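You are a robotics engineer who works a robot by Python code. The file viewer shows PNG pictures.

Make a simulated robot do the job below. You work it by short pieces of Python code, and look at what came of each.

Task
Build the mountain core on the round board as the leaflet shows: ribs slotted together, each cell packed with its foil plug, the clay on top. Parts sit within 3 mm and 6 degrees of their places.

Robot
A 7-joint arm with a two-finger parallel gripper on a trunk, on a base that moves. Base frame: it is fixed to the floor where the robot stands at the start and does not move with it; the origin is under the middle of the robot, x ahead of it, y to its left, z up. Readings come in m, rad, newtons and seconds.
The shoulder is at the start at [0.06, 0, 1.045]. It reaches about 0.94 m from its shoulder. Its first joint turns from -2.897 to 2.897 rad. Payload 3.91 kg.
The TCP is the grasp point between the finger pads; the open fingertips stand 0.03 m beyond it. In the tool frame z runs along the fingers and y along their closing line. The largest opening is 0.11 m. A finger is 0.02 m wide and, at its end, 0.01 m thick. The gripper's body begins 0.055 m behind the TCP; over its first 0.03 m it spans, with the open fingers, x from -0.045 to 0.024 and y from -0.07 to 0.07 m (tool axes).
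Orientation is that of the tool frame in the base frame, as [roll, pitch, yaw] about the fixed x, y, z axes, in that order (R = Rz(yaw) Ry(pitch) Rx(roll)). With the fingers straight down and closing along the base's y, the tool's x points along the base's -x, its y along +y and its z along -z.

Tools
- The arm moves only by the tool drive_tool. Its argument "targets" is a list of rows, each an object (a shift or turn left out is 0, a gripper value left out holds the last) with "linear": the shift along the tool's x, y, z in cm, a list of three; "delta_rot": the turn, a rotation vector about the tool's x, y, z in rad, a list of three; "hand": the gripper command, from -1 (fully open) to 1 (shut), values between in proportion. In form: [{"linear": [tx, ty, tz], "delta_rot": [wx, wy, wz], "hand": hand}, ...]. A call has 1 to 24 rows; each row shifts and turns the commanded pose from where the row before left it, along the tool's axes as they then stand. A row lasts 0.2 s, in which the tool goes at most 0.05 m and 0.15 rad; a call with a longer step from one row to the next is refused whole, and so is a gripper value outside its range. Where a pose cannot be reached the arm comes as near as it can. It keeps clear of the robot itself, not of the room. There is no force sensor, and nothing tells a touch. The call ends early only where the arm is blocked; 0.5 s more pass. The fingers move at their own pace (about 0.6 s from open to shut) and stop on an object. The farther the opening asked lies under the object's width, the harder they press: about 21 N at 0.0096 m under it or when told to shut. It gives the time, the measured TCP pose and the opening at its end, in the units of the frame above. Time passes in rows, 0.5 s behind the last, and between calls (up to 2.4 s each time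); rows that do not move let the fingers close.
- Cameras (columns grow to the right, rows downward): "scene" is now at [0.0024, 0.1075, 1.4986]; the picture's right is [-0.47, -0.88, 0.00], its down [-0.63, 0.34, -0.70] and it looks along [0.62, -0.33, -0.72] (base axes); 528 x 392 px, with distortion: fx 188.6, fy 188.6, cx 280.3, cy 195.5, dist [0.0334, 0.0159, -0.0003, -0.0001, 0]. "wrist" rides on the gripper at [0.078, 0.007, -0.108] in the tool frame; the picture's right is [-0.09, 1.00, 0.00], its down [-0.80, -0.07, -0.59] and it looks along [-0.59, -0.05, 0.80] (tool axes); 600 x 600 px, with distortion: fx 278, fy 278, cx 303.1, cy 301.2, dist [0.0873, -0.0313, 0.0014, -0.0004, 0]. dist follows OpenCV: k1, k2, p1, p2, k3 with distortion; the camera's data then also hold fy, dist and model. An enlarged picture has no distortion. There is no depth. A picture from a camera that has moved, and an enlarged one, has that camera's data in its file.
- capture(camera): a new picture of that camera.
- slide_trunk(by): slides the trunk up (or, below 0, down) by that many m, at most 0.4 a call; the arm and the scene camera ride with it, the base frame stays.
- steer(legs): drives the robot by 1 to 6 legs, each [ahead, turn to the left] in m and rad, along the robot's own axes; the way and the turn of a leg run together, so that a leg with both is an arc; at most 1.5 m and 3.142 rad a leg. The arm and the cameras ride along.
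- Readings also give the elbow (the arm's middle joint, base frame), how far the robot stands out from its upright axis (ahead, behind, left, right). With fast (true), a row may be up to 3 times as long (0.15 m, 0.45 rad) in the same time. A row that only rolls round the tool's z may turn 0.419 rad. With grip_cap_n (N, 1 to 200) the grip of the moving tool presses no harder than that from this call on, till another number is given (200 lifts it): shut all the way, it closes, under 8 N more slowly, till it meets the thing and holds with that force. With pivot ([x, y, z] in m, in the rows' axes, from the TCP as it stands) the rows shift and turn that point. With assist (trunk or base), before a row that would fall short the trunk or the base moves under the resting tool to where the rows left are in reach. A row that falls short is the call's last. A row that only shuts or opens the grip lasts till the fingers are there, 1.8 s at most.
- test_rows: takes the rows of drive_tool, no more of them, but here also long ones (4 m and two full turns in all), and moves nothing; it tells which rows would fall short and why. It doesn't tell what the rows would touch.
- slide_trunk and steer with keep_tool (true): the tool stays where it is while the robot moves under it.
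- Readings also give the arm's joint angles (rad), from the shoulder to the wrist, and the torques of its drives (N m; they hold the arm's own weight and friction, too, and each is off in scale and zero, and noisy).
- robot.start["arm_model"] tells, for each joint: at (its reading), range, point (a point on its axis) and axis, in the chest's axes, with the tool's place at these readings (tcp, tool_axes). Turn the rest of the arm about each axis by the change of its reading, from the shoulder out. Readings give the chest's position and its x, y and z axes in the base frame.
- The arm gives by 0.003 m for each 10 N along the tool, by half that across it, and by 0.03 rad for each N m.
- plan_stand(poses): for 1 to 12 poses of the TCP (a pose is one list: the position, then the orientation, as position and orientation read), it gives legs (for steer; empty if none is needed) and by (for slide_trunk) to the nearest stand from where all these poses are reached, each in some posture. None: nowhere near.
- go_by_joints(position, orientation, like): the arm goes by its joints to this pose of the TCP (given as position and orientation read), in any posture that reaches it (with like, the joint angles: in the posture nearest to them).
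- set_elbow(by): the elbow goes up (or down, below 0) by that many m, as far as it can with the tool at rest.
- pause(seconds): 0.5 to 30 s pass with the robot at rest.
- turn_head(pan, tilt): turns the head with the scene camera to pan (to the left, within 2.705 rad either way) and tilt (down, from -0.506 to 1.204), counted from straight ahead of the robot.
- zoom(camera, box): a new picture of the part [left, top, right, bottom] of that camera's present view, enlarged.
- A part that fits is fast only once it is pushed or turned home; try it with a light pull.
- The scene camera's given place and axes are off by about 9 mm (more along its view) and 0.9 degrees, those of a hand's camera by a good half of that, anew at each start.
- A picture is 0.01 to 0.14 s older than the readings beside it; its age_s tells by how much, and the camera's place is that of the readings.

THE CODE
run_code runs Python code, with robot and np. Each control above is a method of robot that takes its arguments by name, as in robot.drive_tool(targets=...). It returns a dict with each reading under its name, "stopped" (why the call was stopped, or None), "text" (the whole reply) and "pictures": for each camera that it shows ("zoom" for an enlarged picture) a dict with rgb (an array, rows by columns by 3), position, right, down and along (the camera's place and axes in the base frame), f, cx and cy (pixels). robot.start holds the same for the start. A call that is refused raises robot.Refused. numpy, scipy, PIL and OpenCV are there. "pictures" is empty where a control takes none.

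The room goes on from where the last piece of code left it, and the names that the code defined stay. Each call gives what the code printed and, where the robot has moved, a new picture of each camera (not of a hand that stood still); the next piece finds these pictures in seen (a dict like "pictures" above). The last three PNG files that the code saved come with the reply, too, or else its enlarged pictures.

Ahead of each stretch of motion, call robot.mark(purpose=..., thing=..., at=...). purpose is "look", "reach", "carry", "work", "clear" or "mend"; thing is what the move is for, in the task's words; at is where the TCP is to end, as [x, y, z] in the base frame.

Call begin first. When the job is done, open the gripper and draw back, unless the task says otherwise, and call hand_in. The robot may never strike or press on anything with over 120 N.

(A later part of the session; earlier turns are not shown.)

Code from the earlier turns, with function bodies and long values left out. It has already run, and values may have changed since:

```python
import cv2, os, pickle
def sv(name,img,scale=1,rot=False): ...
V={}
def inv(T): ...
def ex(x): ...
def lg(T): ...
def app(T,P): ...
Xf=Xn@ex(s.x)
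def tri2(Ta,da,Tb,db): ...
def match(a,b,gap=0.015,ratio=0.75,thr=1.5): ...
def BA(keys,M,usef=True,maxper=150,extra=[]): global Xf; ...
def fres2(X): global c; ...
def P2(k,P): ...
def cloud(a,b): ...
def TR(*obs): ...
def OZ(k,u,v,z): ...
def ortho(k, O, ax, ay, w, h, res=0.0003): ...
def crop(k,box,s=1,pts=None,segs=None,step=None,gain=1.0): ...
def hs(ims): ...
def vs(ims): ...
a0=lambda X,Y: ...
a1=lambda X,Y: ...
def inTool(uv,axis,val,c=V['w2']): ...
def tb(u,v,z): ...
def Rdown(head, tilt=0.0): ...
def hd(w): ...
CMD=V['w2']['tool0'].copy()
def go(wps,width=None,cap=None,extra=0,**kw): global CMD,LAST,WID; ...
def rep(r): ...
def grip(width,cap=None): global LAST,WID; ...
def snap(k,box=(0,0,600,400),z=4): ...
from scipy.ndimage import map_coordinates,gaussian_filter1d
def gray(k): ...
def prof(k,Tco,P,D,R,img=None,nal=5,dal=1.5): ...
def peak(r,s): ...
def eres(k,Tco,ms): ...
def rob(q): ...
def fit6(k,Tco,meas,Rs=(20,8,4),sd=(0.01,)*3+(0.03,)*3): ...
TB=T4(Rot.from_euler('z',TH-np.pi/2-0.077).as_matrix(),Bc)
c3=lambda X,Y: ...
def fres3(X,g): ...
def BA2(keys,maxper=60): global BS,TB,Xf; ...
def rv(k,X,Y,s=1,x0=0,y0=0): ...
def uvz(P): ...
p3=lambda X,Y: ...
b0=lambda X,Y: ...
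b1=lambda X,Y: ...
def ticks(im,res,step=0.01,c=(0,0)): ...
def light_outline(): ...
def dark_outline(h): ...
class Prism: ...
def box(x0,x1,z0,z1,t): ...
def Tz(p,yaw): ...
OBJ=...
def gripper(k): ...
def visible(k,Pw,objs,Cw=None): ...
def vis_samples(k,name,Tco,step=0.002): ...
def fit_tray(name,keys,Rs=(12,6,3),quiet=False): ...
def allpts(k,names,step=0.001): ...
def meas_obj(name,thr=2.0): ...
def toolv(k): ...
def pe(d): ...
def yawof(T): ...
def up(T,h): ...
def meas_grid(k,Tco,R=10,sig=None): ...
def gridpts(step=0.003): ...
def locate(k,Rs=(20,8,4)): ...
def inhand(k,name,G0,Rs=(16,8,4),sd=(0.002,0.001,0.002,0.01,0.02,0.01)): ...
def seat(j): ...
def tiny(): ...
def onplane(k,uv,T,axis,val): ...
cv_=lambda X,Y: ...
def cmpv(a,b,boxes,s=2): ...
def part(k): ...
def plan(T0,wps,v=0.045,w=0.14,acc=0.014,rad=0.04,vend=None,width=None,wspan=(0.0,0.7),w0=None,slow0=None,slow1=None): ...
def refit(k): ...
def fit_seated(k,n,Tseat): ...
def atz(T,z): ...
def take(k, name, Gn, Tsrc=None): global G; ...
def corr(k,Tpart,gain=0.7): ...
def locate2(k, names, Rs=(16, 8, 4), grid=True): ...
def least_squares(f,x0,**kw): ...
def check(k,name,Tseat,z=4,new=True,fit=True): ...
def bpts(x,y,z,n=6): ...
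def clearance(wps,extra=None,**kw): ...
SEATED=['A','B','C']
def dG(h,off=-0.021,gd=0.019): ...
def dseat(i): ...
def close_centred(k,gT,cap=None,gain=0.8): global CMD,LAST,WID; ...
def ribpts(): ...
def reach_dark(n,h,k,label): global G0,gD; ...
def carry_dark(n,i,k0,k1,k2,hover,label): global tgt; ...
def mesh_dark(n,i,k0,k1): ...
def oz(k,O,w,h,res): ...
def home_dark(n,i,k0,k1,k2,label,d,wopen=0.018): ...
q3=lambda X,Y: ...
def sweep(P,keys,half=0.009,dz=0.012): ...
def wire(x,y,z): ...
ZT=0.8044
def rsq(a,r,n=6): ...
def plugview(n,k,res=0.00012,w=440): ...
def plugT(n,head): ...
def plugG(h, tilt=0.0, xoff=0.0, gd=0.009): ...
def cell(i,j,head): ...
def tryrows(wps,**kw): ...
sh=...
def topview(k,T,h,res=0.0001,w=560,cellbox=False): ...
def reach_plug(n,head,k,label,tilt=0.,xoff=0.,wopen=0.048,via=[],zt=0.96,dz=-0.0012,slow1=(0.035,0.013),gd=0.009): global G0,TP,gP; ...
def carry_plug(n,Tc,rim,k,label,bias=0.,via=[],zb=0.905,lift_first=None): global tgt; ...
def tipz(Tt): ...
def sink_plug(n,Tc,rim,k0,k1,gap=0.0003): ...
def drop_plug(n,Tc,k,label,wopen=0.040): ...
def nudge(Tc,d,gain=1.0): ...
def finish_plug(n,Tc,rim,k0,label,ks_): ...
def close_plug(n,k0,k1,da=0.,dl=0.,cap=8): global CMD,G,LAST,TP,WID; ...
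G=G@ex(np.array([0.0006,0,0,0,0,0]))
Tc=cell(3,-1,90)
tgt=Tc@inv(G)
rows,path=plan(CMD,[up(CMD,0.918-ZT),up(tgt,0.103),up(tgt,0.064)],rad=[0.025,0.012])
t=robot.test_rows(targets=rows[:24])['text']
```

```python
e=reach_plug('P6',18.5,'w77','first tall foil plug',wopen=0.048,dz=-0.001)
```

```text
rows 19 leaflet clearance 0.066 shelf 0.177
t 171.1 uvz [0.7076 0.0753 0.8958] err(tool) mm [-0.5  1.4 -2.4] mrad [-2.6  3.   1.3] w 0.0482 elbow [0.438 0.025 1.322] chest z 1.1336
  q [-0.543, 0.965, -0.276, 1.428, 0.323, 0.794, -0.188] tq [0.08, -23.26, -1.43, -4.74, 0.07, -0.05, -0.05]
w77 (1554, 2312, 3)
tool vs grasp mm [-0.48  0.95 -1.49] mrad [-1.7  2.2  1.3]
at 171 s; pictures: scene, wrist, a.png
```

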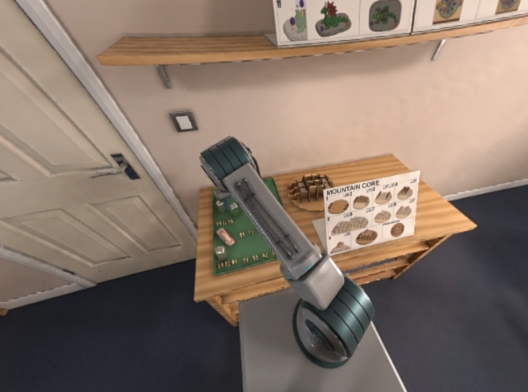

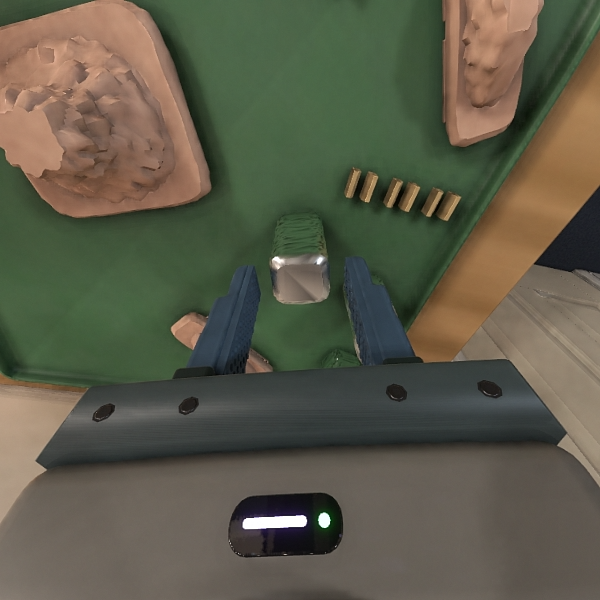

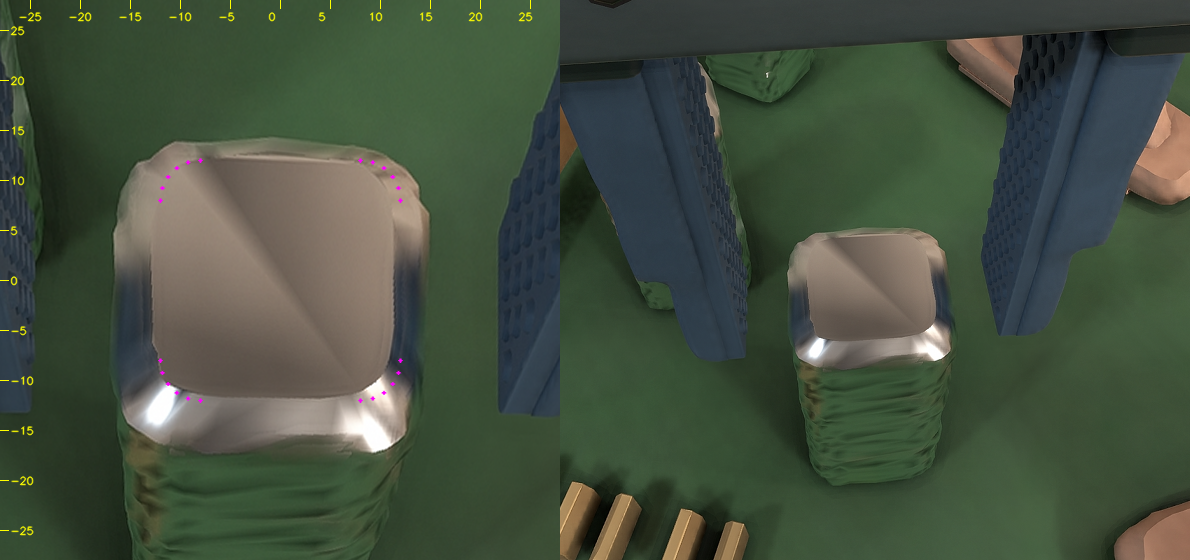

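```python
im=close_plug('P6','w77','w78',0.3,0.8)
assert abs(LAST['width']-0.032)<0.0012
Tc=cell(1,1,0)
d=carry_plug('P6',Tc,0.076,'w79','first tall foil plug',zb=0.915)
```

```text
t 172.3 uvz [0.7073 0.0748 0.8956] err(tool) mm [-0.1  1.  -2.2] mrad [-2.6  3.   1.3] w 0.0324 elbow [0.438 0.025 1.322] chest z 1.1335
  q [-0.543, 0.965, -0.276, 1.428, 0.321, 0.794, -0.188] tq [-0.13, -23.03, -1.28, -4.69, 0.07, -0.05, -0.05]
w78 (1554, 2312, 3)
G vs nominal mm [ 0.22  0.3  -1.4 ] mrad [ 0.  -2.2  0. ]
rows 18 leaflet clearance 0.113 shelf 0.134
t 176.3 uvz [ 0.7699 -0.3818  0.988 ] err(tool) mm [0.7 0.3 0.6] mrad [-0.4 -3.2 -1. ] w 0.0323 elbow [ 0.477 -0.214  1.302] chest z 1.1345
  q [0.175, 1.033, -0.405, 1.011, 0.377, 1.162, -0.487] tq [0.26, -24.81, -2.08, -6.2, 0.08, 0.12, -0.02]
w79 (1554, 2312, 3)
w79 [(295, 0.9), (413, 1.3), (447, 1.2), (220, 0.8), (223, 0.7), (198, 0.5), (226, 0.6), (278, 0.6)] vs reading mm [0.9  0.54 0.32] mrad [-0.1  0.9  2.2] | vs cmd mm [1.64 0.66 1.05] mrad [ 0.5 -2.1  1.6]
part vs seat mm [-0.45  0.61 80.95] mrad [-0.5 -2.1 -1.6]
at 176 s; pictures: scene, wrist, a.png
```

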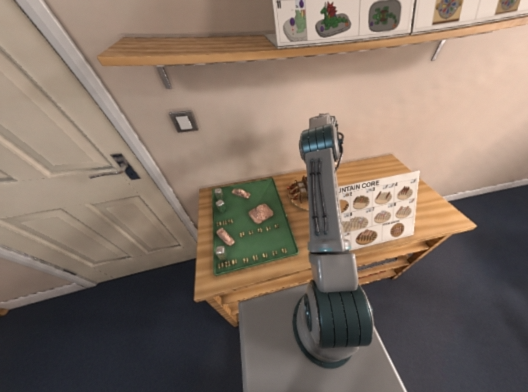

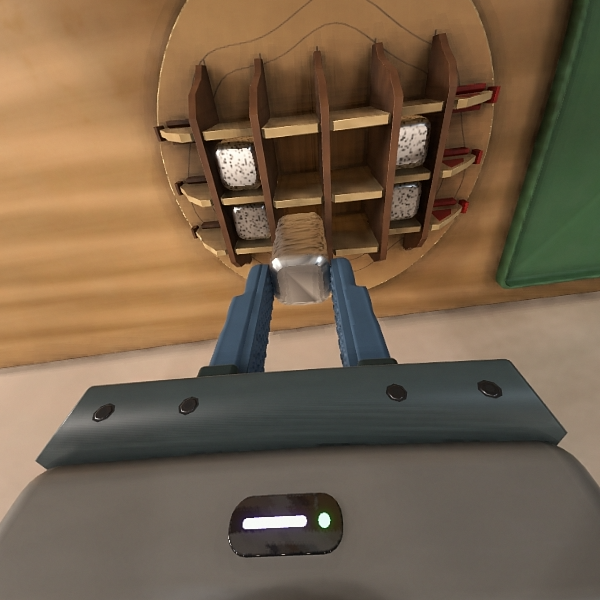

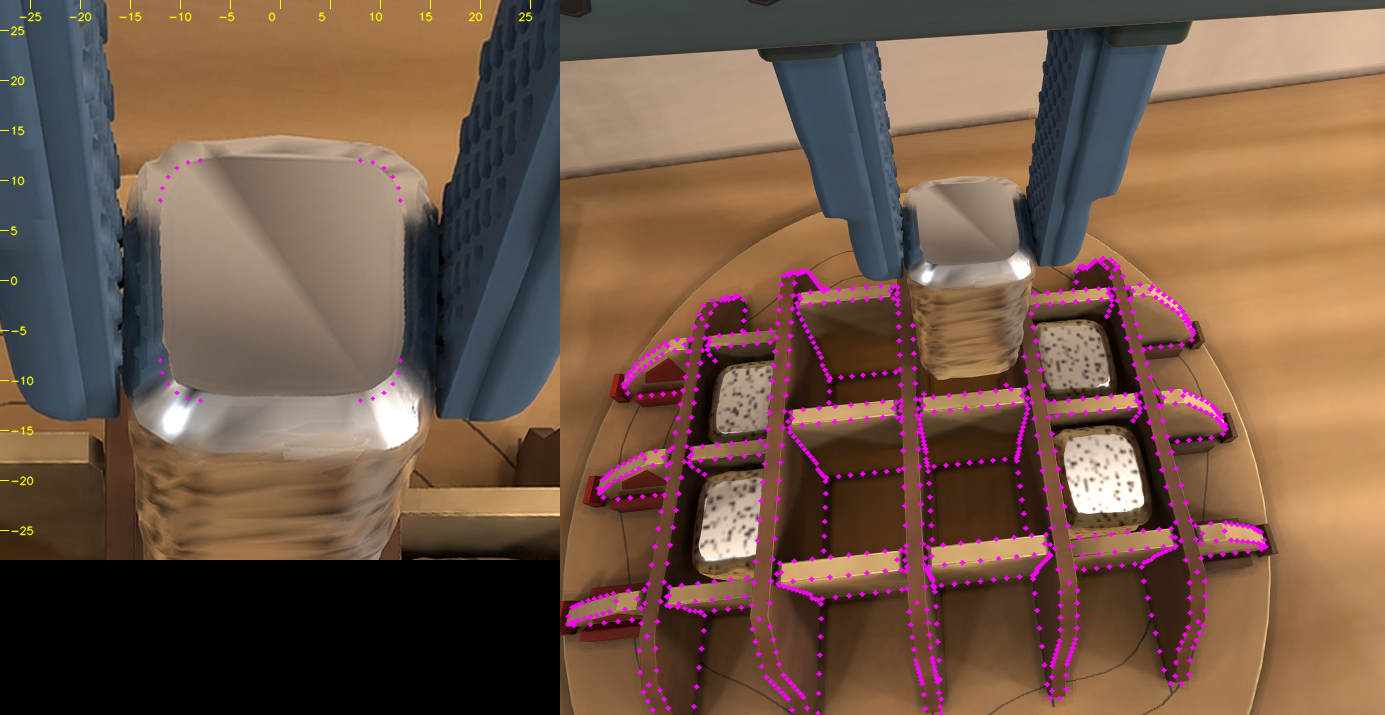

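```python
def corr(k,Tpart,gain=None):
    Tt=toolv(k);C=V[k]['cmd'];ew=Tt[:3,3]-C[:3,3];ew[2]=0
    rd=Tt[:3,3]-sh;rd[2]=0;m=-0.0014*rd/np.linalg.norm(rd)
    er=lg(inv(C)@Tt)[3:]
    T=Tpart@inv(G)@inv(ex(np.r_[0,0,0,0.4*er]));T[:3,3]-=m+0.3*(ew-m);return T
G=G@ex(np.array([0.0004,0,0,0,0,0]))
finish_plug('P6',Tc,0.076,'w79','first tall foil plug',['w80','w81','w82'])
```

```text
t 178.7 uvz [ 0.7694 -0.3839  0.924 ] err(tool) mm [ 1.1 -1.3 -2.5] mrad [-0.2 -4.1 -0.4] w 0.0323 elbow [ 0.493 -0.216  1.265] chest z 1.134
  q [0.175, 1.122, -0.407, 1.026, 0.419, 1.065, -0.51] tq [-0.11, -25.42, -2.46, -5.62, 0.0, -0.06, -0.05]
w80 (1554, 2312, 3)
w80 [(230, 1.2), (373, 1.5), (396, 1.3), (209, 1.2), (190, 0.7), (201, 0.4), (187, 0.8), (231, 0.4)] vs reading mm [0.42 1.36 0.89] mrad [-0.4  1.9  2.2] | vs cmd mm [ 1.88 -0.09 -1.36] mrad [ 0.  -2.5  2.1]
part vs seat mm [-0.3  -0.56 16.29] mrad [ 0.2 -1.6 -1.5]
tip over rim mm 1.7
t 179.4 uvz [ 0.7689 -0.383   0.9229] err(tool) mm [ 1.7 -0.5 -1.4] mrad [-0.2 -0.1  0.6] w 0.04 elbow [ 0.492 -0.217  1.262] chest z 1.134
  q [0.176, 1.126, -0.407, 1.019, 0.417, 1.073, -0.508] tq [-0.55, -25.58, -2.41, -5.26, 0.04, -0.08, -0.07]
w82 (1554, 2312, 3)
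w82 [(280, 1.0), (374, 1.5), (397, 1.4), (208, 1.2), (180, 0.7), (221, 0.5), (213, 0.6), (231, 0.4)] vs reading mm [0.04 0.93 0.11] mrad [-0.9  2.1  1.5] | vs cmd mm [ 1.87 -0.08 -1.84] mrad [-1.2  2.4  2. ]
at 179 s; pictures: scene, wrist, a.png
```

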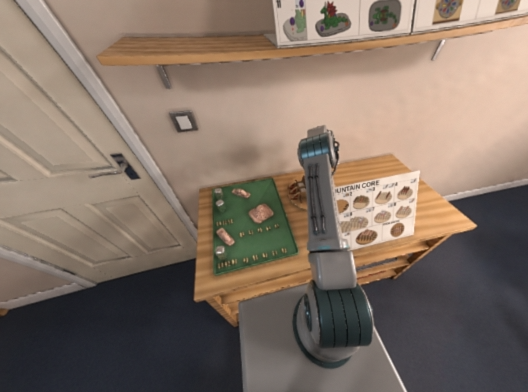

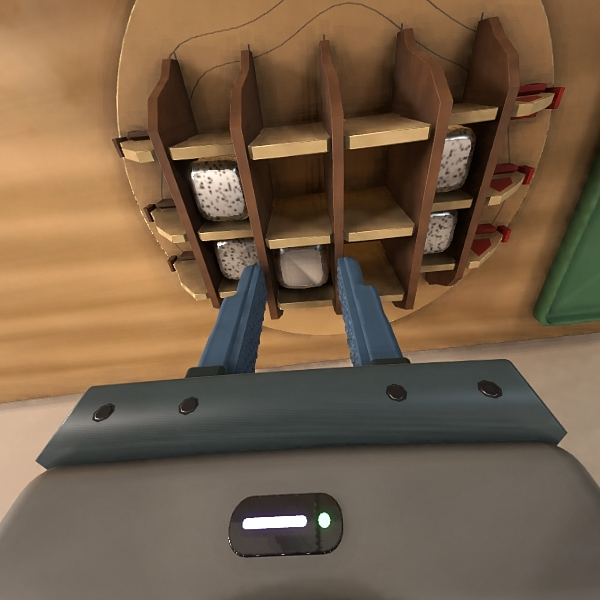

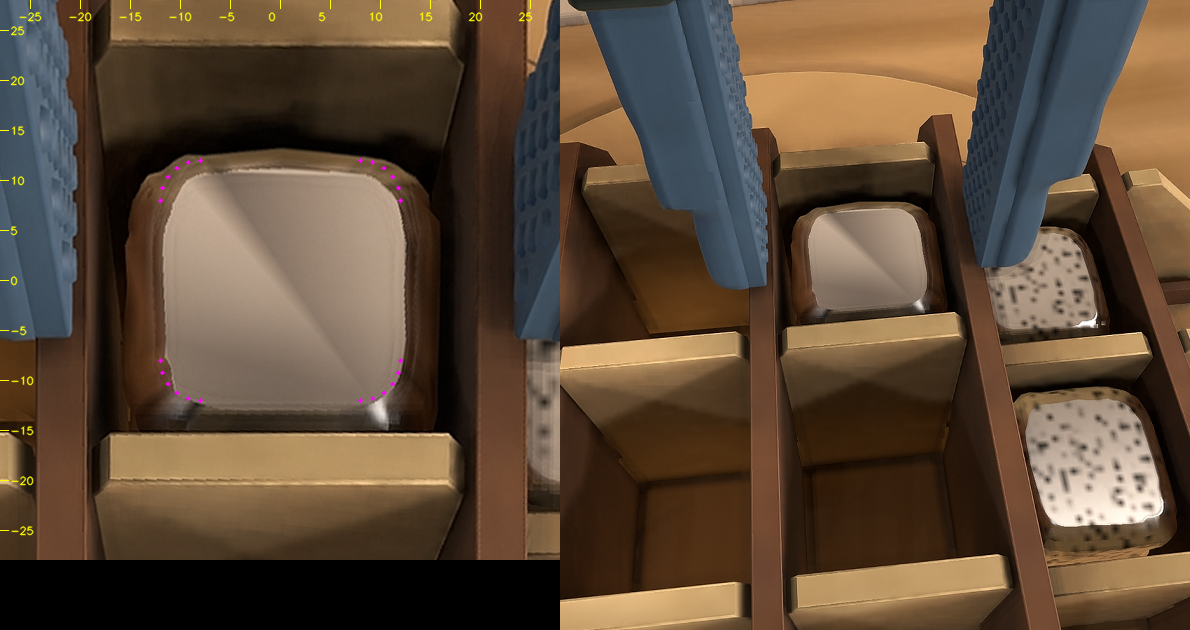

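```python
e=reach_plug('P4',31,'w83','second tall foil plug',wopen=0.048,dz=-0.0018,xoff=0.001)
```

```text
rows 19 leaflet clearance 0.123 shelf 0.18
t 183.5 uvz [0.7458 0.1392 0.8934] err(tool) mm [-0.   1.5 -0.8] mrad [-2.6  1.  -1.5] w 0.048 elbow [0.453 0.047 1.269] chest z 1.1364
  q [-0.571, 1.112, -0.258, 1.105, 0.286, 0.958, -0.274] tq [0.0, -25.19, -1.53, -5.73, 0.01, -0.06, -0.03]
w83 (1554, 2312, 3)
tool vs grasp mm [-0.09  1.34  0.44] mrad [-2.1  0.7 -1. ]
at 184 s; pictures: scene, wrist, a.png
```

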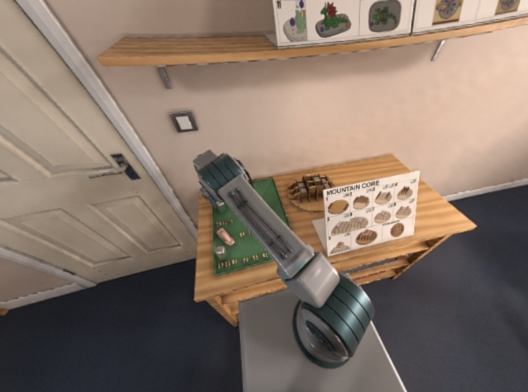

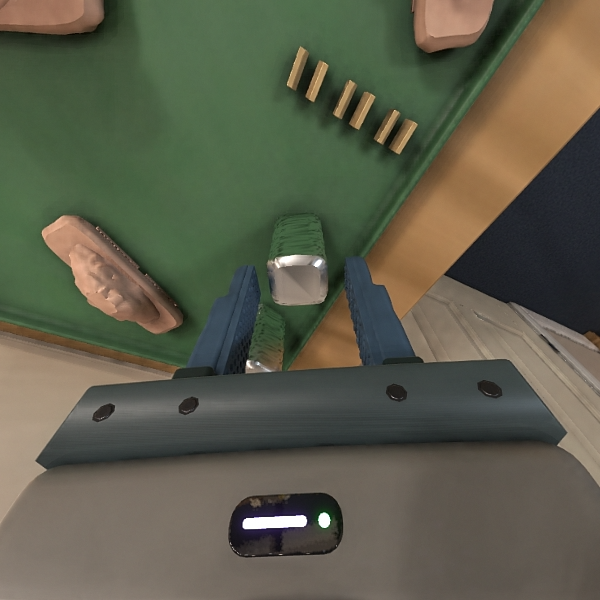

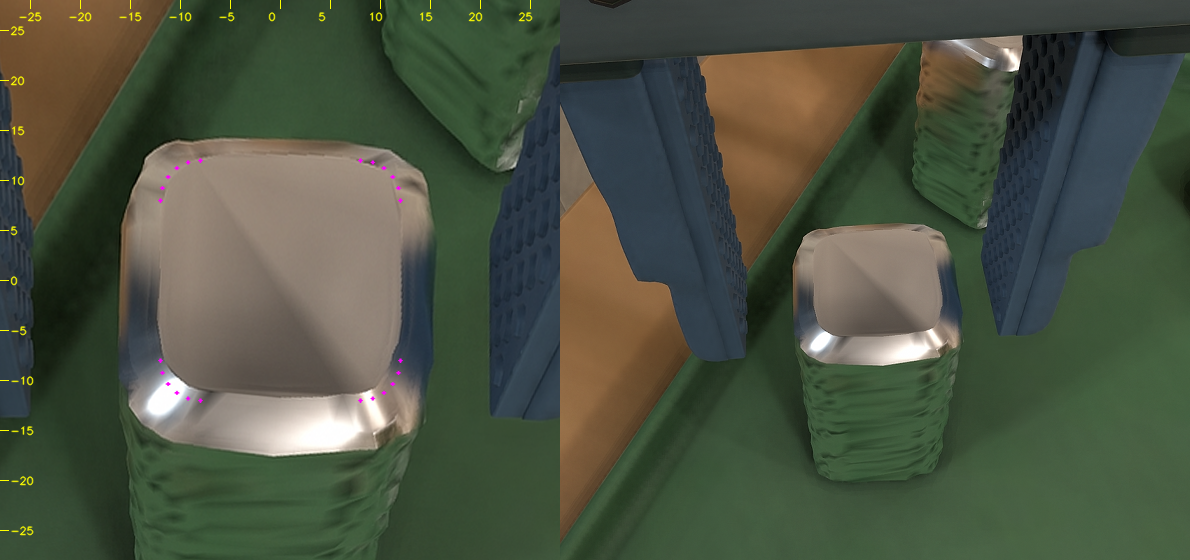

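```python
im=close_plug('P4','w83','w84',0.6,0.1)
assert abs(LAST['width']-0.032)<0.0012
Tc=cell(1,-1,0)
d=carry_plug('P4',Tc,0.076,'w85','second tall foil plug',zb=0.915)
sv('b.png',topview('w85',part('w85'),69),0.6)
if max(abs(d[:2]))<0.004: finish_plug('P4',Tc,0.076,'w85','second tall foil plug',['w86','w87','w88'])
```

```text
t 184.9 uvz [0.7453 0.1381 0.8948] err(tool) mm [ 1.   1.8 -2.2] mrad [-2.6  1.  -1.5] w 0.0319 elbow [0.453 0.047 1.269] chest z 1.1364
  q [-0.571, 1.112, -0.258, 1.107, 0.286, 0.958, -0.274] tq [-0.99, -25.01, -1.42, -4.89, 0.01, 0.0, -0.07]
w84 (1554, 2312, 3)
G vs nominal mm [ 1.32  0.3  -0.55] mrad [ 0.  -0.8  0. ]
rows 19 leaflet clearance 0.083 shelf 0.135
t 189.0 uvz [ 0.728  -0.3771  0.9911] err(tool) mm [ 0.6  1.7 -3.3] mrad [-0.6 -2.8  1. ] w 0.0319 elbow [ 0.459 -0.199  1.341] chest z 1.1364
  q [0.14, 0.916, -0.431, 1.257, 0.393, 1.049, -0.553] tq [-1.0, -23.67, -3.1, -5.51, -0.04, 0.01, 0.03]
w85 (1554, 2312, 3)
w85 [(210, 0.9), (296, 1.2), (446, 0.8), (214, 0.7), (178, 0.6), (144, 0.4), (153, 0.8), (228, 0.6)] vs reading mm [ 0.26 -0.05  1.04] mrad [-0.4  2.   2.2] | vs cmd mm [ 1.03  1.32 -2.61] mrad [-0.3 -0.6  4.1]
part vs seat mm [ 0.03  1.35 84.61] mrad [ 0.3 -0.6 -4.1]
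t 191.4 uvz [ 0.7254 -0.3783  0.9218] err(tool) mm [ 3.4  1.  -0.3] mrad [-0.7 -5.   2.6] w 0.0319 elbow [ 0.479 -0.202  1.306] chest z 1.134
  q [0.147, 1.011, -0.417, 1.278, 0.44, 0.939, -0.585] tq [-0.42, -24.15, -2.99, -5.29, -0.07, 0.16, -0.04]
w86 (1554, 2312, 3)
w86 [(227, 1.2), (247, 1.6), (412, 0.9), (203, 1.0), (157, 0.7), (151, 0.4), (136, 1.3), (209, 0.4)] vs reading mm [-0.49  0.81 -0.64] mrad [-0.   3.7  2.3] | vs cmd mm [ 2.56  1.82 -1.55] mrad [-0.4 -1.2  4.9]
part vs seat mm [-1.24  1.14 17.31] mrad [ 0.3 -1.  -3.3]
tip over rim mm 1.9
t 192.2 uvz [ 0.7257 -0.3783  0.9217] err(tool) mm [ 3.1  1.  -0.2] mrad [-0.7 -3.   2.6] w 0.0421 elbow [ 0.475 -0.202  1.304] chest z 1.134
  q [0.147, 1.012, -0.417, 1.276, 0.44, 0.939, -0.583] tq [-0.39, -23.35, -2.88, -5.15, 0.0, 0.1, -0.04]
w88 (1554, 2312, 3)
w88 [(198, 1.1), (275, 1.4), (410, 0.8), (203, 1.0), (145, 0.8), (182, 0.4), (194, 1.1), (194, 0.4)] vs reading mm [-0.41  0.83 -0.6 ] mrad [-0.   2.   2.3] | vs cmd mm [ 2.37  1.8  -1.41] mrad [-0.4 -1.5  4.9]
at 192 s; pictures: scene, wrist, b.png, a.png
```

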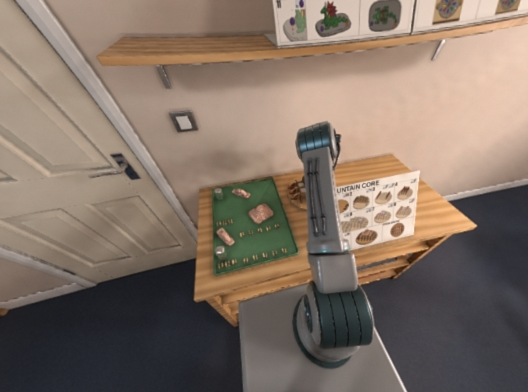

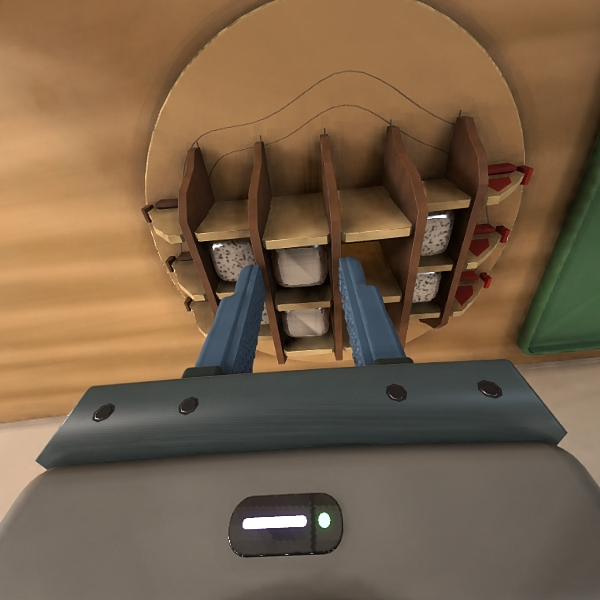

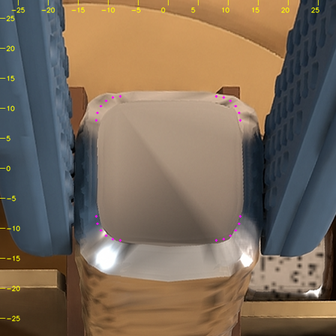

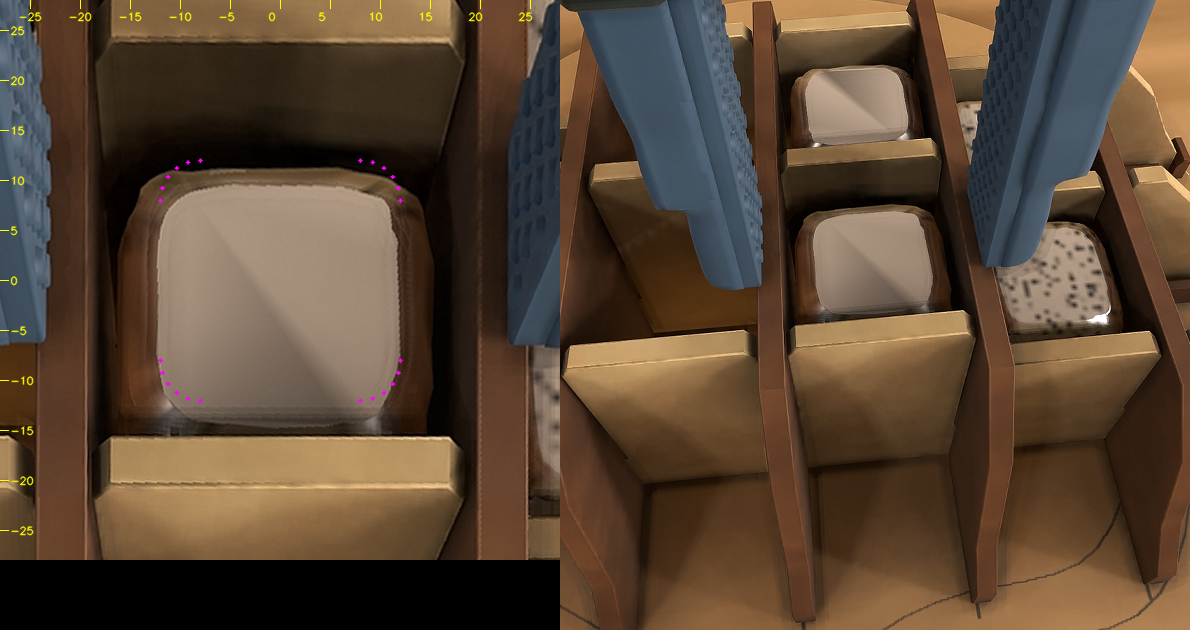

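```python
G0=plugG(69,10,0.003,0.0085);gP=plugT('P3',-16)@inv(G0)
rows,path=plan(CMD,[atz(CMD,0.96),atz(gP,0.96),gP],rad=[0.02,0.025],slow0=(0.02,0.02),slow1=(0.035,0.013))
t=robot.test_rows(targets=rows[:24])['text'];print(len(rows),t,np.round([np.linalg.norm(T[:3,3]-0.205*T[:3,2]-sh) for T in path],3).max())
assert 'every row' in t
e=reach_plug('P3',-16,'w89','third tall foil plug',tilt=10,xoff=0.003,wopen=0.048,dz=-0.0008,gd=0.0085)
```

```text
20 every row is in reach 0.714
rows 20 leaflet clearance 0.083 shelf 0.174
t 196.6 uvz [0.831  0.1435 0.8935] err(tool) mm [ 0.8 -1.1  0. ] mrad [-1.2  5.5  2.3] w 0.0481 elbow [0.472 0.057 1.189] chest z 1.1338
  q [-0.585, 1.346, -0.518, 0.661, 0.449, 1.072, 0.552] tq [-0.25, -27.16, -2.46, -5.02, -0.02, -0.23, -0.06]
w89 (1554, 2312, 3)
tool vs grasp mm [ 0.43 -1.02  0.6 ] mrad [-2.   5.   1.2]
at 197 s; pictures: scene, wrist, a.png
```

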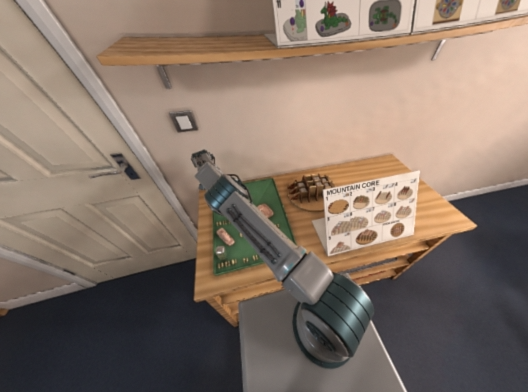

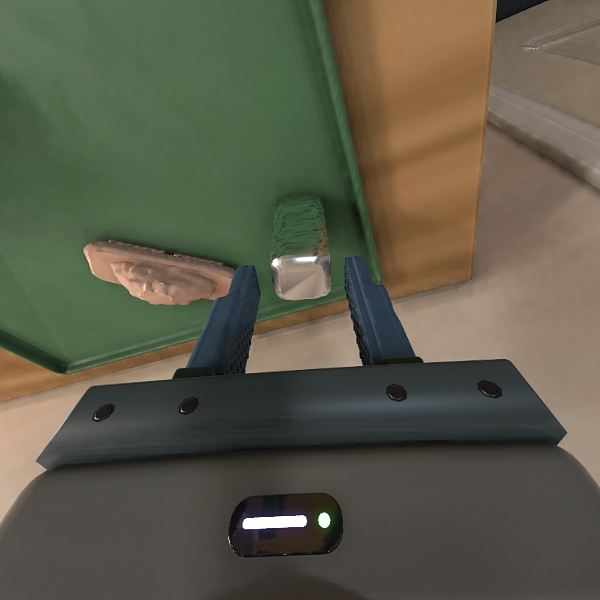

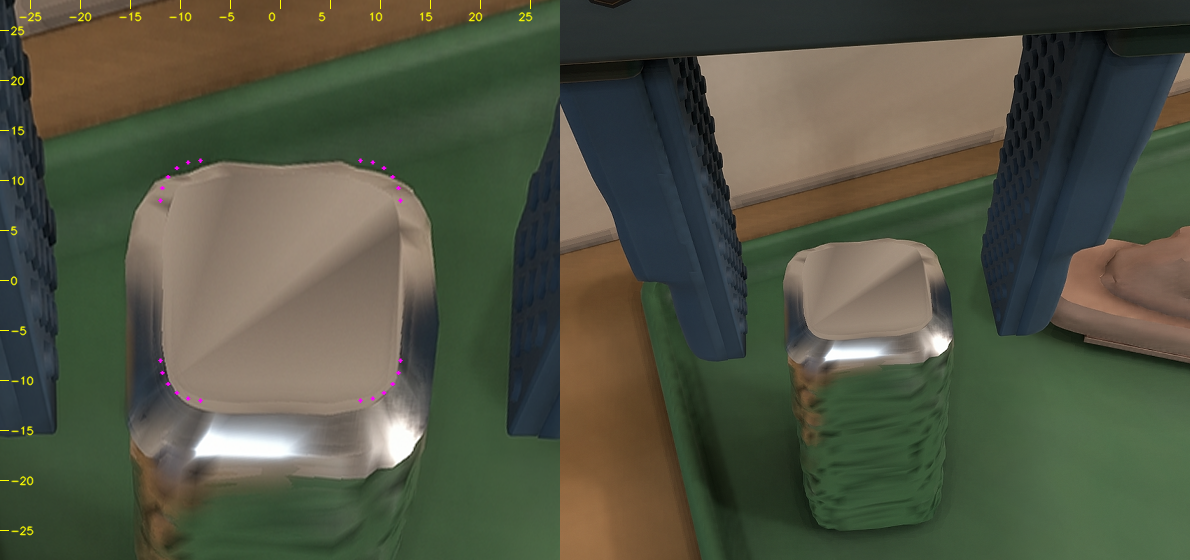

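```python
im=close_plug('P3','w89','w90',-1.0,-0.2)
assert abs(LAST['width']-0.032)<0.0012
Tc=cell(-1,1,0)
d=carry_plug('P3',Tc,0.076,'w91','third tall foil plug',zb=0.915)
sv('b.png',hs([topview('w91',cell(1,-1,0),69),topview('w91',cell(1,1,0),69)]))
```

```text
t 197.8 uvz [0.8311 0.1432 0.8937] err(tool) mm [ 0.6 -1.4 -0.2] mrad [-1.2  5.5  2.3] w 0.0321 elbow [0.472 0.057 1.189] chest z 1.1338
  q [-0.585, 1.346, -0.518, 0.661, 0.447, 1.072, 0.552] tq [-0.56, -27.35, -2.39, -5.35, -0.02, -0.22, -0.07]
w90 (1554, 2312, 3)
G vs nominal mm [-0.28  0.3   0.59] mrad [ 0.  -5.1  0. ]
rows 18 leaflet clearance 0.11 shelf 0.129
t 201.9 uvz [ 0.77   -0.341   0.9907] err(tool) mm [ 1.7 -1.  -4.4] mrad [3.8 1.5 0.9] w 0.0321 elbow [ 0.46  -0.179  1.342] chest z 1.1341
  q [0.086, 0.901, -0.405, 1.286, 0.464, 0.88, -0.536] tq [-0.37, -23.26, -2.62, -5.7, 0.1, -0.09, 0.0]
w91 (1554, 2312, 3)
w91 [(289, 0.9), (350, 1.3), (402, 1.1), (202, 0.8), (220, 0.7), (214, 0.5), (190, 0.5), (242, 0.7)] vs reading mm [-0.24  0.66  1.13] mrad [-0.5  1.3  1.4] | vs cmd mm [ 1.61 -0.89 -3.  ] mrad [3.4 3.2 2.4]
part vs seat mm [-1.39 -1.16 84.68] mrad [-2.9  3.2 -2.9]
at 202 s; pictures: scene, wrist, a.png, b.png
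```

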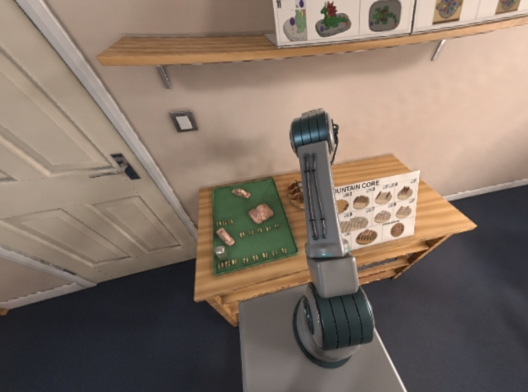

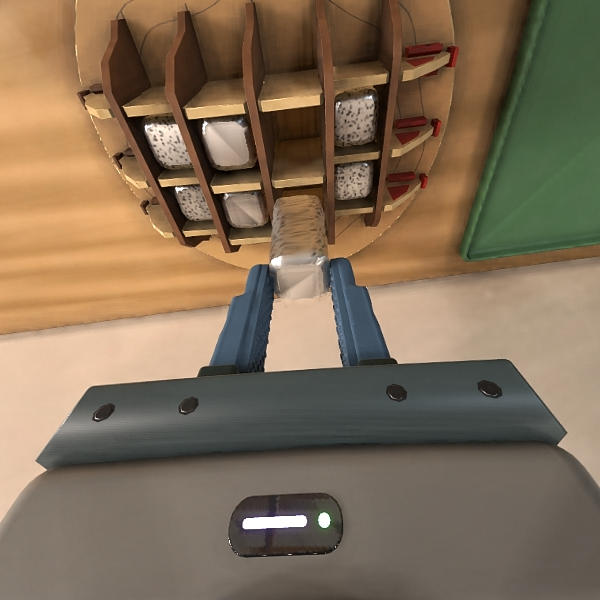

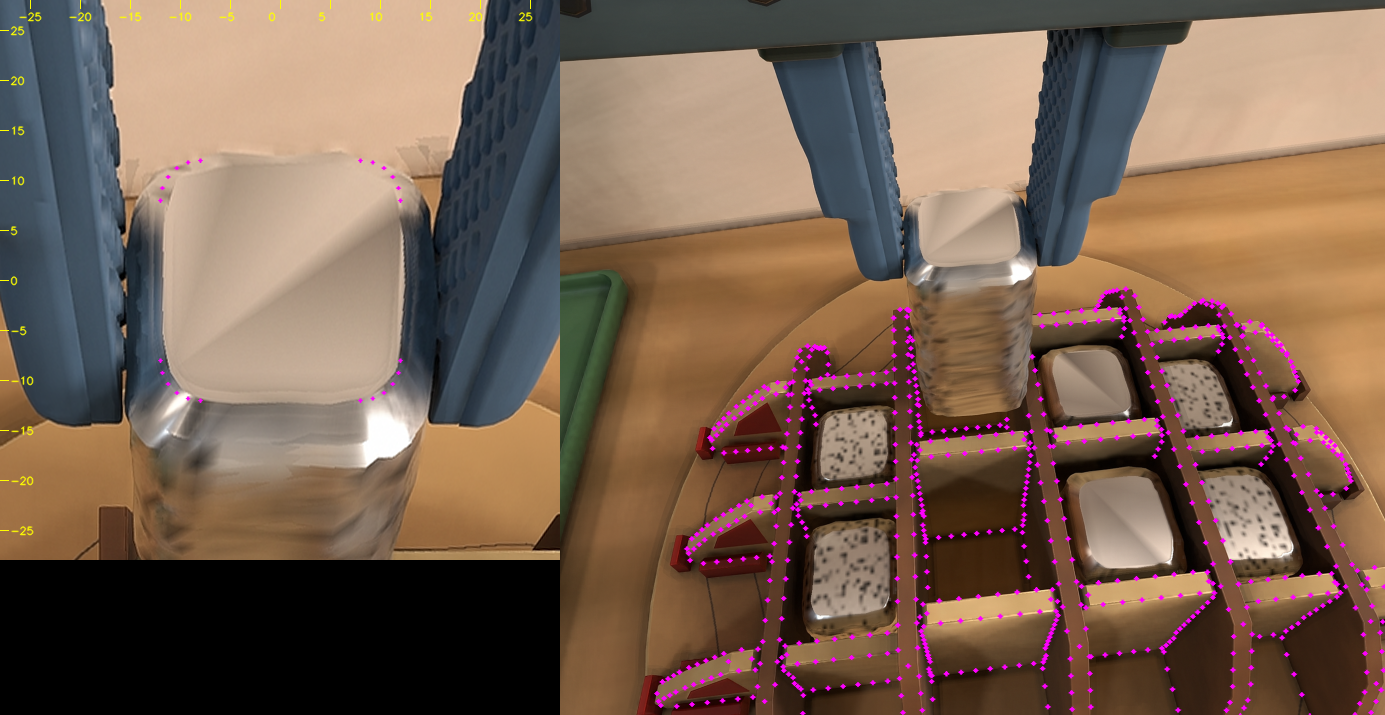

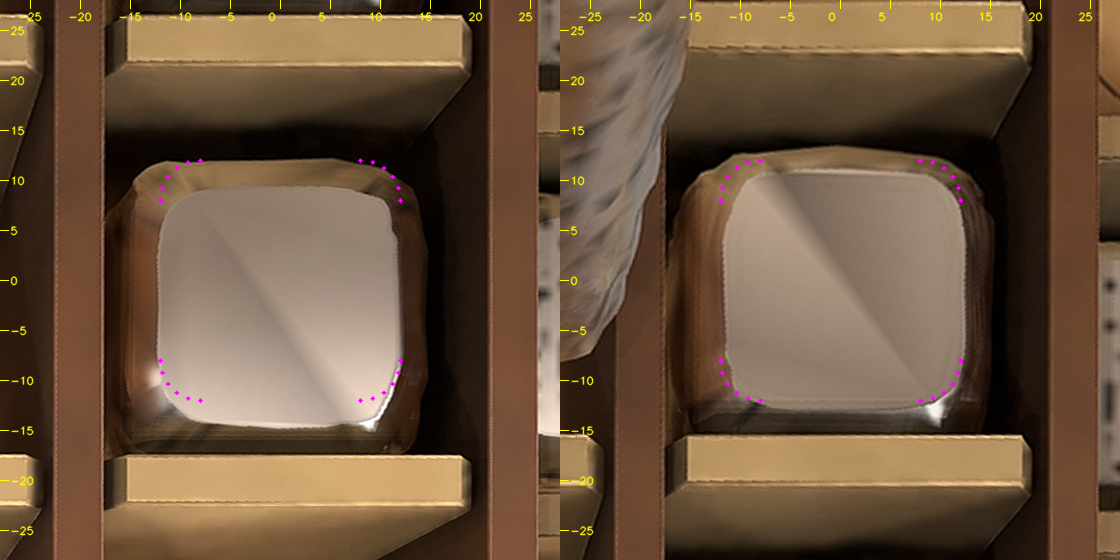

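```python
res_=0.0002;N_=1500
ref=ortho('w3',TB[:3,3],TB[:3,0],TB[:3,1],N_,N_,res_)
g=np.log(cv2.cvtColor(ref,cv2.COLOR_RGB2GRAY).astype(np.float32)+10);gs=cv2.GaussianBlur(g,(0,0),1.5)
gx,gy=np.gradient(gs)[::-1];gxx,gxy=np.gradient(gx)[::-1];gyy=np.gradient(gy)[0]
lam=(gxx+gyy)/2+np.sqrt(((gxx-gyy)/2)**2+gxy**2);ang=0.5*np.arctan2(2*gxy,gxx-gyy);nx,ny=np.cos(ang),np.sin(ang)
tt=-(gx*nx+gy*ny)/np.maximum(lam,1e-6)
Y,X=np.mgrid[:N_,:N_];xb=(X+tt*nx-N_/2)*res_;yb=-(Y+tt*ny-N_/2)*res_
m=(lam>0.008)&(abs(tt)<0.5)&(abs(yb)>0.056)&(np.hypot(xb,yb)<0.132)&(xb>-0.105)&((gxx+gyy-lam)<0.3*lam)
idx=np.random.default_rng(0).permutation(m.sum())[:900]
CP=np.c_[xb[m],yb[m],0*xb[m]][idx];CD=np.c_[ny[m],nx[m],0*nx[m]][idx];print(m.sum())
def meas_print(k,Tco,R=10):
    ok=visible(k,app(V[k]['T']@Tco,CP),[OBJ[n] for n in SEATED]+gripper(k));P=CP[ok];D=CD[ok]
    sig=max(1.0,0.0002*V[k]['f']/np.linalg.norm(Tco[:3,3]));b=int(8*sig)
    uv,n,s,I,ok=prof(k,Tco,P,D,R+b,V[k]['rgb'],nal=3)
    rr=gaussian_filter1d(np.log(I.mean(2)+10),sig*2,1,order=2)*(sig*2)**2
    off,st,j=peak(np.where(abs(s)[None]<=R,rr,-1),s);i=np.arange(len(P))
    Lc=I[i,np.clip(j-b,0,len(s)-1)];Rc=I[i,np.clip(j+b,0,len(s)-1)]
    ok&=(st>0.015)&(abs(Lc.mean(1)/Rc.mean(1).clip(1)-1)<0.12)&(Lc[:,0]>1.1*Lc[:,1])&(Lc[:,0]>45)
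    return P[ok],(uv+n*off[:,None])[ok],n[ok]
def boardfit(k):
    x=np.zeros(3);Tf=lambda x:TB@ex(np.array([x[0],x[1],0,0,0,x[2]]))
    for R in (14,7,4):
        ms=meas_print(k,inv(V[k]['T'])@Tf(x),R)
        x=least_squares(lambda x:np.r_[rob(eres(k,inv(V[k]['T'])@Tf(x),ms)/max(0.7,R/5)),x/[0.003,0.003,0.01]],x,x_scale=0.001).x
    print(k,'board vs rib frame mm,mrad',np.round(x*1000,2),len(ms[0]),np.median(abs(eres(k,inv(V[k]['T'])@Tf(x),ms))).round(2));return Tf(x)
for k in ('w6','w14','w24','w30','w36','w48','w54','w61','w73','w79','w85','w88','w91'): boardfit(k)
tiny()
```

```text
5650
w6 board vs rib frame mm,mrad [0.07 0.03 0.53] 300 0.33
w14 board vs rib frame mm,mrad [-0.22  0.07 -0.07] 399 0.61
w24 board vs rib frame mm,mrad [ 0.05 -0.21 -0.15] 266 0.26
w30 board vs rib frame mm,mrad [ 0.1   0.22 -1.1 ] 286 0.21
w36 board vs rib frame mm,mrad [-0.61  0.12 -0.57] 278 0.18
w48 board vs rib frame mm,mrad [-0.63 -0.27 -1.81] 267 0.19
w54 board vs rib frame mm,mrad [-0.72  0.15 -3.11] 307 0.17
w61 board vs rib frame mm,mrad [-0.69  0.23 -2.24] 297 0.11
w73 board vs rib frame mm,mrad [-0.72 -0.17 -0.43] 297 0.19
w79 board vs rib frame mm,mrad [-0.69 -0.02 -1.44] 273 0.18
w85 board vs rib frame mm,mrad [-0.7  -0.01 -1.8 ] 278 0.11
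w88 board vs rib frame mm,mrad [-0.72 -0.02 -1.77] 251 0.19
w91 board vs rib frame mm,mrad [-0.62  0.01 -1.75] 144 0.15
at 202 s; pictures: a.png
```

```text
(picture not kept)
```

```python
dB=ex(np.array([-0.0007,0,0,0,0,-0.0017]))
TBrib=TB.copy();TB=TB@dB
SEAT={'A':seat(1),'B':seat(0),'C':seat(-1),'D5':dseat(-2),'D4':dseat(2),'D3':dseat(1),'D2':dseat(0),'D1':dseat(-1)}
def cell(i,j,head): return TB@Tz([i*0.021,j*0.021,0],np.radians(head)+np.pi/2)
def locate2(k,names,Rs=(16,8,4),grid=True):
    T0=V[k]['tool0'];x=lg(inv(T0)@toolv(k));Tc_=lambda x:T0@ex(x)@Xf
    for R in Rs:
        V[k]['T']=Tc_(x);ms=[(OBJ[n][1],meas_obj(n)(k,inv(Tc_(x))@OBJ[n][1],R),max(1.5,R/3)) for n in names]
        if grid: ms.append((TB,meas_print(k,inv(Tc_(x))@TB,R),max(0.7,R/5)))
        ms=[m for m in ms if len(m[1][0])]
        x=least_squares(lambda x:np.r_[np.concatenate([rob(eres(k,inv(Tc_(x))@T,m)/s) for T,m,s in ms]),x/([0.0005]*3+[0.001]*3)],x,x_scale=0.001).x
    V[k]['T']=Tc_(x);print(k,[float(np.median(abs(eres(k,inv(Tc_(x))@T,m))).round(1)) for T,m,s in ms],'vs reading',pe(x))
def fit_multi(keys,n):
    T0=SEAT[n];Tf=lambda x:T0@ex(np.r_[x[0],x[1],x[4],x[2],0,x[3]]);d=lg(inv(T0)@OBJ[n][1]);x=np.array([d[0],d[1],d[3],d[5],0])
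    for R in (8,4):
        OBJ[n][1]=Tf(x);ms={k:meas_obj(n)(k,inv(V[k]['T'])@Tf(x),R) for k in keys}
        x=least_squares(lambda x:np.r_[np.concatenate([rob(eres(k,inv(V[k]['T'])@Tf(x),ms[k])/max(1,R/4)) for k in keys if len(ms[k][0])]),x/[0.001,0.001,0.01,0.005,0.0003]],x,x_scale=0.001).x
    OBJ[n][1]=Tf(x);print(n,'along,across,up mm',np.round(x[[0,1,4]]*1000,2),'lean,yaw mrad',np.round(x[2:4]*1000,1))
keys=['w85','w88','w91']
for it in range(2):
    for k in keys: locate2(k,SEATED,Rs=(8,4))
    for n in SEATED: fit_multi(keys,n)
sv('a.png',hs([topview(k,cell(1,-1,0),69) for k in ('w88','w91')]+[ticks(ortho('w91',app(TB,[0.021,-0.021,0.076]),TB[:3,0],TB[:3,1],560,560,0.0001),0.0001,0.005)]))
```

```text
w85 [1.0, 1.2, 0.8, 0.7, 0.6, 0.5, 0.9, 0.6, 0.1] vs reading mm [ 0.29 -0.07  1.04] mrad [-0.5  1.8  2.2]
w88 [1.1, 1.4, 0.9, 1.0, 0.8, 0.4, 1.2, 0.4, 0.2] vs reading mm [-0.38  0.84 -0.59] mrad [0.1 1.5 2.3]
w91 [0.9, 1.3, 1.1, 0.9, 0.7, 0.5, 0.5, 0.6, 0.1] vs reading mm [-0.18  0.63  1.08] mrad [-0.9  1.   1.3]
A along,across,up mm [ 0.71  0.27 -0.42] lean,yaw mrad [2.4 1.1]
B along,across,up mm [ 0.67  0.35 -0.32] lean,yaw mrad [2. 1.]
C along,across,up mm [ 0.68 -0.29 -0.3 ] lean,yaw mrad [-0.6  0.7]
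D5 along,across,up mm [-0.14  0.13 -0.18] lean,yaw mrad [13.7  0.7]
D4 along,across,up mm [-0.06 -1.01 -0.45] lean,yaw mrad [-1.5 -0.6]
D3 along,across,up mm [-0.14 -0.71 -0.4 ] lean,yaw mrad [ 1.6 -0.4]
D2 along,across,up mm [-0.06 -0.68 -0.06] lean,yaw mrad [2.2 0.1]
D1 along,across,up mm [ 0.02 -0.05  0.09] lean,yaw mrad [5.2 1.4]
w85 [0.9, 0.6, 0.5, 0.4, 0.3, 0.4, 0.8, 0.7, 0.1] vs reading mm [ 0.44 -0.08  0.97] mrad [-0.4  1.   2. ]
w88 [0.6, 0.5, 0.6, 0.5, 0.5, 0.4, 0.7, 0.5, 0.2] vs reading mm [-0.27  0.84 -0.56] mrad [0.2 0.5 2.2]
w91 [0.5, 0.5, 0.4, 0.5, 0.4, 0.3, 0.4, 0.6, 0.1] vs reading mm [-0.22  0.65  1.03] mrad [-1.   1.2  1.3]
A along,across,up mm [ 0.7   0.32 -0.42] lean,yaw mrad [2.8 1.2]
B along,across,up mm [ 0.67  0.38 -0.37] lean,yaw mrad [2.2 1. ]
C along,across,up mm [ 0.67 -0.28 -0.38] lean,yaw mrad [-0.4  0.7]
D5 along,across,up mm [-0.1   0.15 -0.29] lean,yaw mrad [13.   0.8]
D4 along,across,up mm [-0.03 -1.05 -0.55] lean,yaw mrad [-1.1 -0.5]
D3 along,across,up mm [-0.09 -0.73 -0.46] lean,yaw mrad [ 1.7 -0.2]
D2 along,across,up mm [ 0.02 -0.69 -0.2 ] lean,yaw mrad [2.2 0.3]
D1 along,across,up mm [ 0.1  -0.01 -0.08] lean,yaw mrad [5.  1.6]
at 202 s; pictures: a.png
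```

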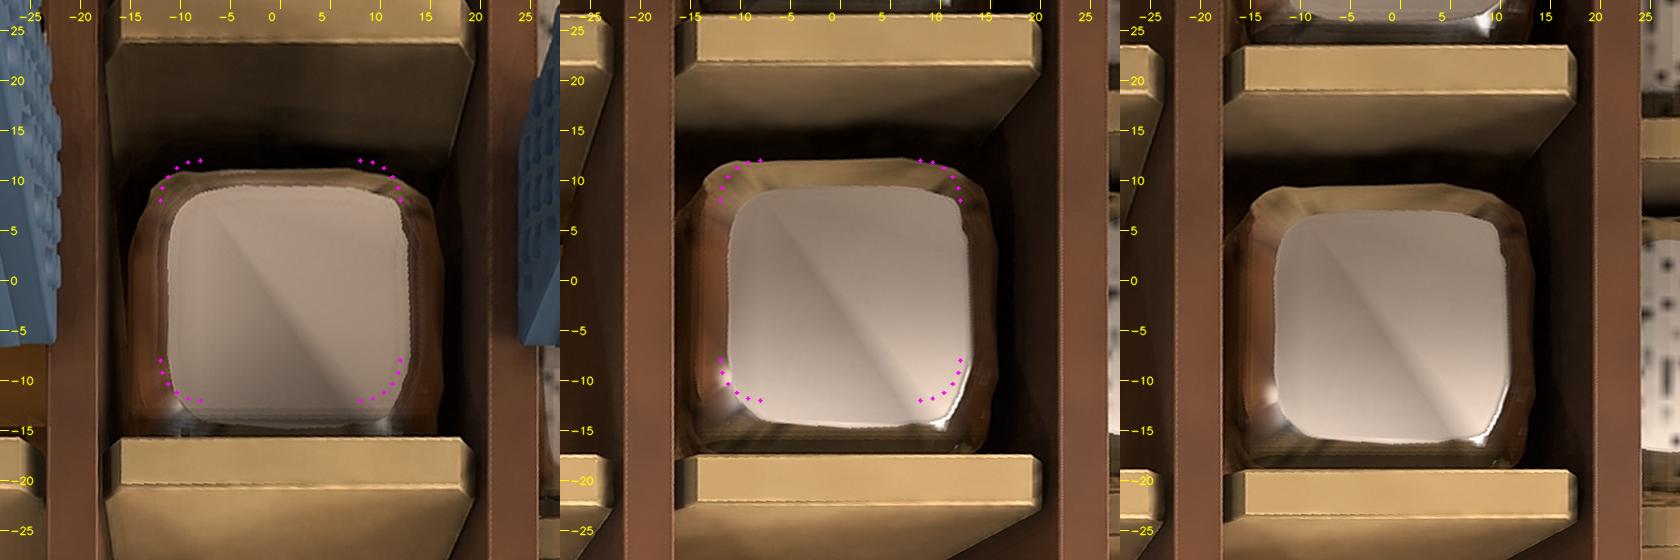

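```python
def cell(i,j,head): return TB@Tz([i*0.021+0.0002,j*0.021,0],np.radians(head)+np.pi/2)
def finish_plug(n,Tc,rim,k0,label,ks_,ahead=0.0004):
    Ta=Tc@ex(np.array([ahead,0,0,0,0,0]))
    d=sink_plug(n,Ta,rim,k0,ks_[0])
    zexp=rim-tipz(Tc@inv(G))
    if d[2]>zexp+0.004: print('NOT DOWN');return
    if np.linalg.norm(d[:2])>0.0012:
        nudge(Ta,d);d=check(ks_[1],n,Ta,fit=False)
    if np.linalg.norm(d[:2])<0.0014: drop_plug(n,Tc,ks_[2],label)
    else: print('NOT RELEASED')
Tc=cell(-1,1,0)
finish_plug('P3',Tc,0.076,'w91','third tall foil plug',['w92','w93','w94'])
```

```text
t 204.0 uvz [ 0.7723 -0.3388  0.9253] err(tool) mm [ 0.8  0.6 -2.7] mrad [5.8 1.7 1.1] w 0.0321 elbow [ 0.478 -0.187  1.312] chest z 1.1341
  q [0.105, 0.995, -0.361, 1.295, 0.489, 0.771, -0.555] tq [-0.34, -23.66, -2.13, -5.01, 0.11, -0.21, 0.0]
w92 (1554, 2312, 3)
w92 [0.7, 0.5, 0.5, 0.6, 0.5, 0.5, 0.6, 0.6, 0.2] vs reading mm [0.64 0.38 0.78] mrad [-2.1  2.4  1.2]
part vs seat mm [-0.39  0.49 19.47] mrad [-2.   3.1 -1.6]
tip over rim mm 1.7
t 204.6 uvz [ 0.7725 -0.3386  0.9249] err(tool) mm [ 0.7  0.7 -2.3] mrad [5.8 3.7 1.1] w 0.0402 elbow [ 0.478 -0.187  1.312] chest z 1.1341
  q [0.105, 0.997, -0.36, 1.293, 0.489, 0.771, -0.555] tq [-0.49, -23.97, -2.44, -5.62, 0.1, -0.07, -0.06]
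w94 (1554, 2312, 3)
w94 [0.7, 0.6, 0.5, 0.6, 0.5, 0.5, 0.6, 0.6, 0.2] vs reading mm [0.67 0.41 0.84] mrad [-2.2  1.2  1.1]
at 205 s; pictures: scene, wrist, a.png
```

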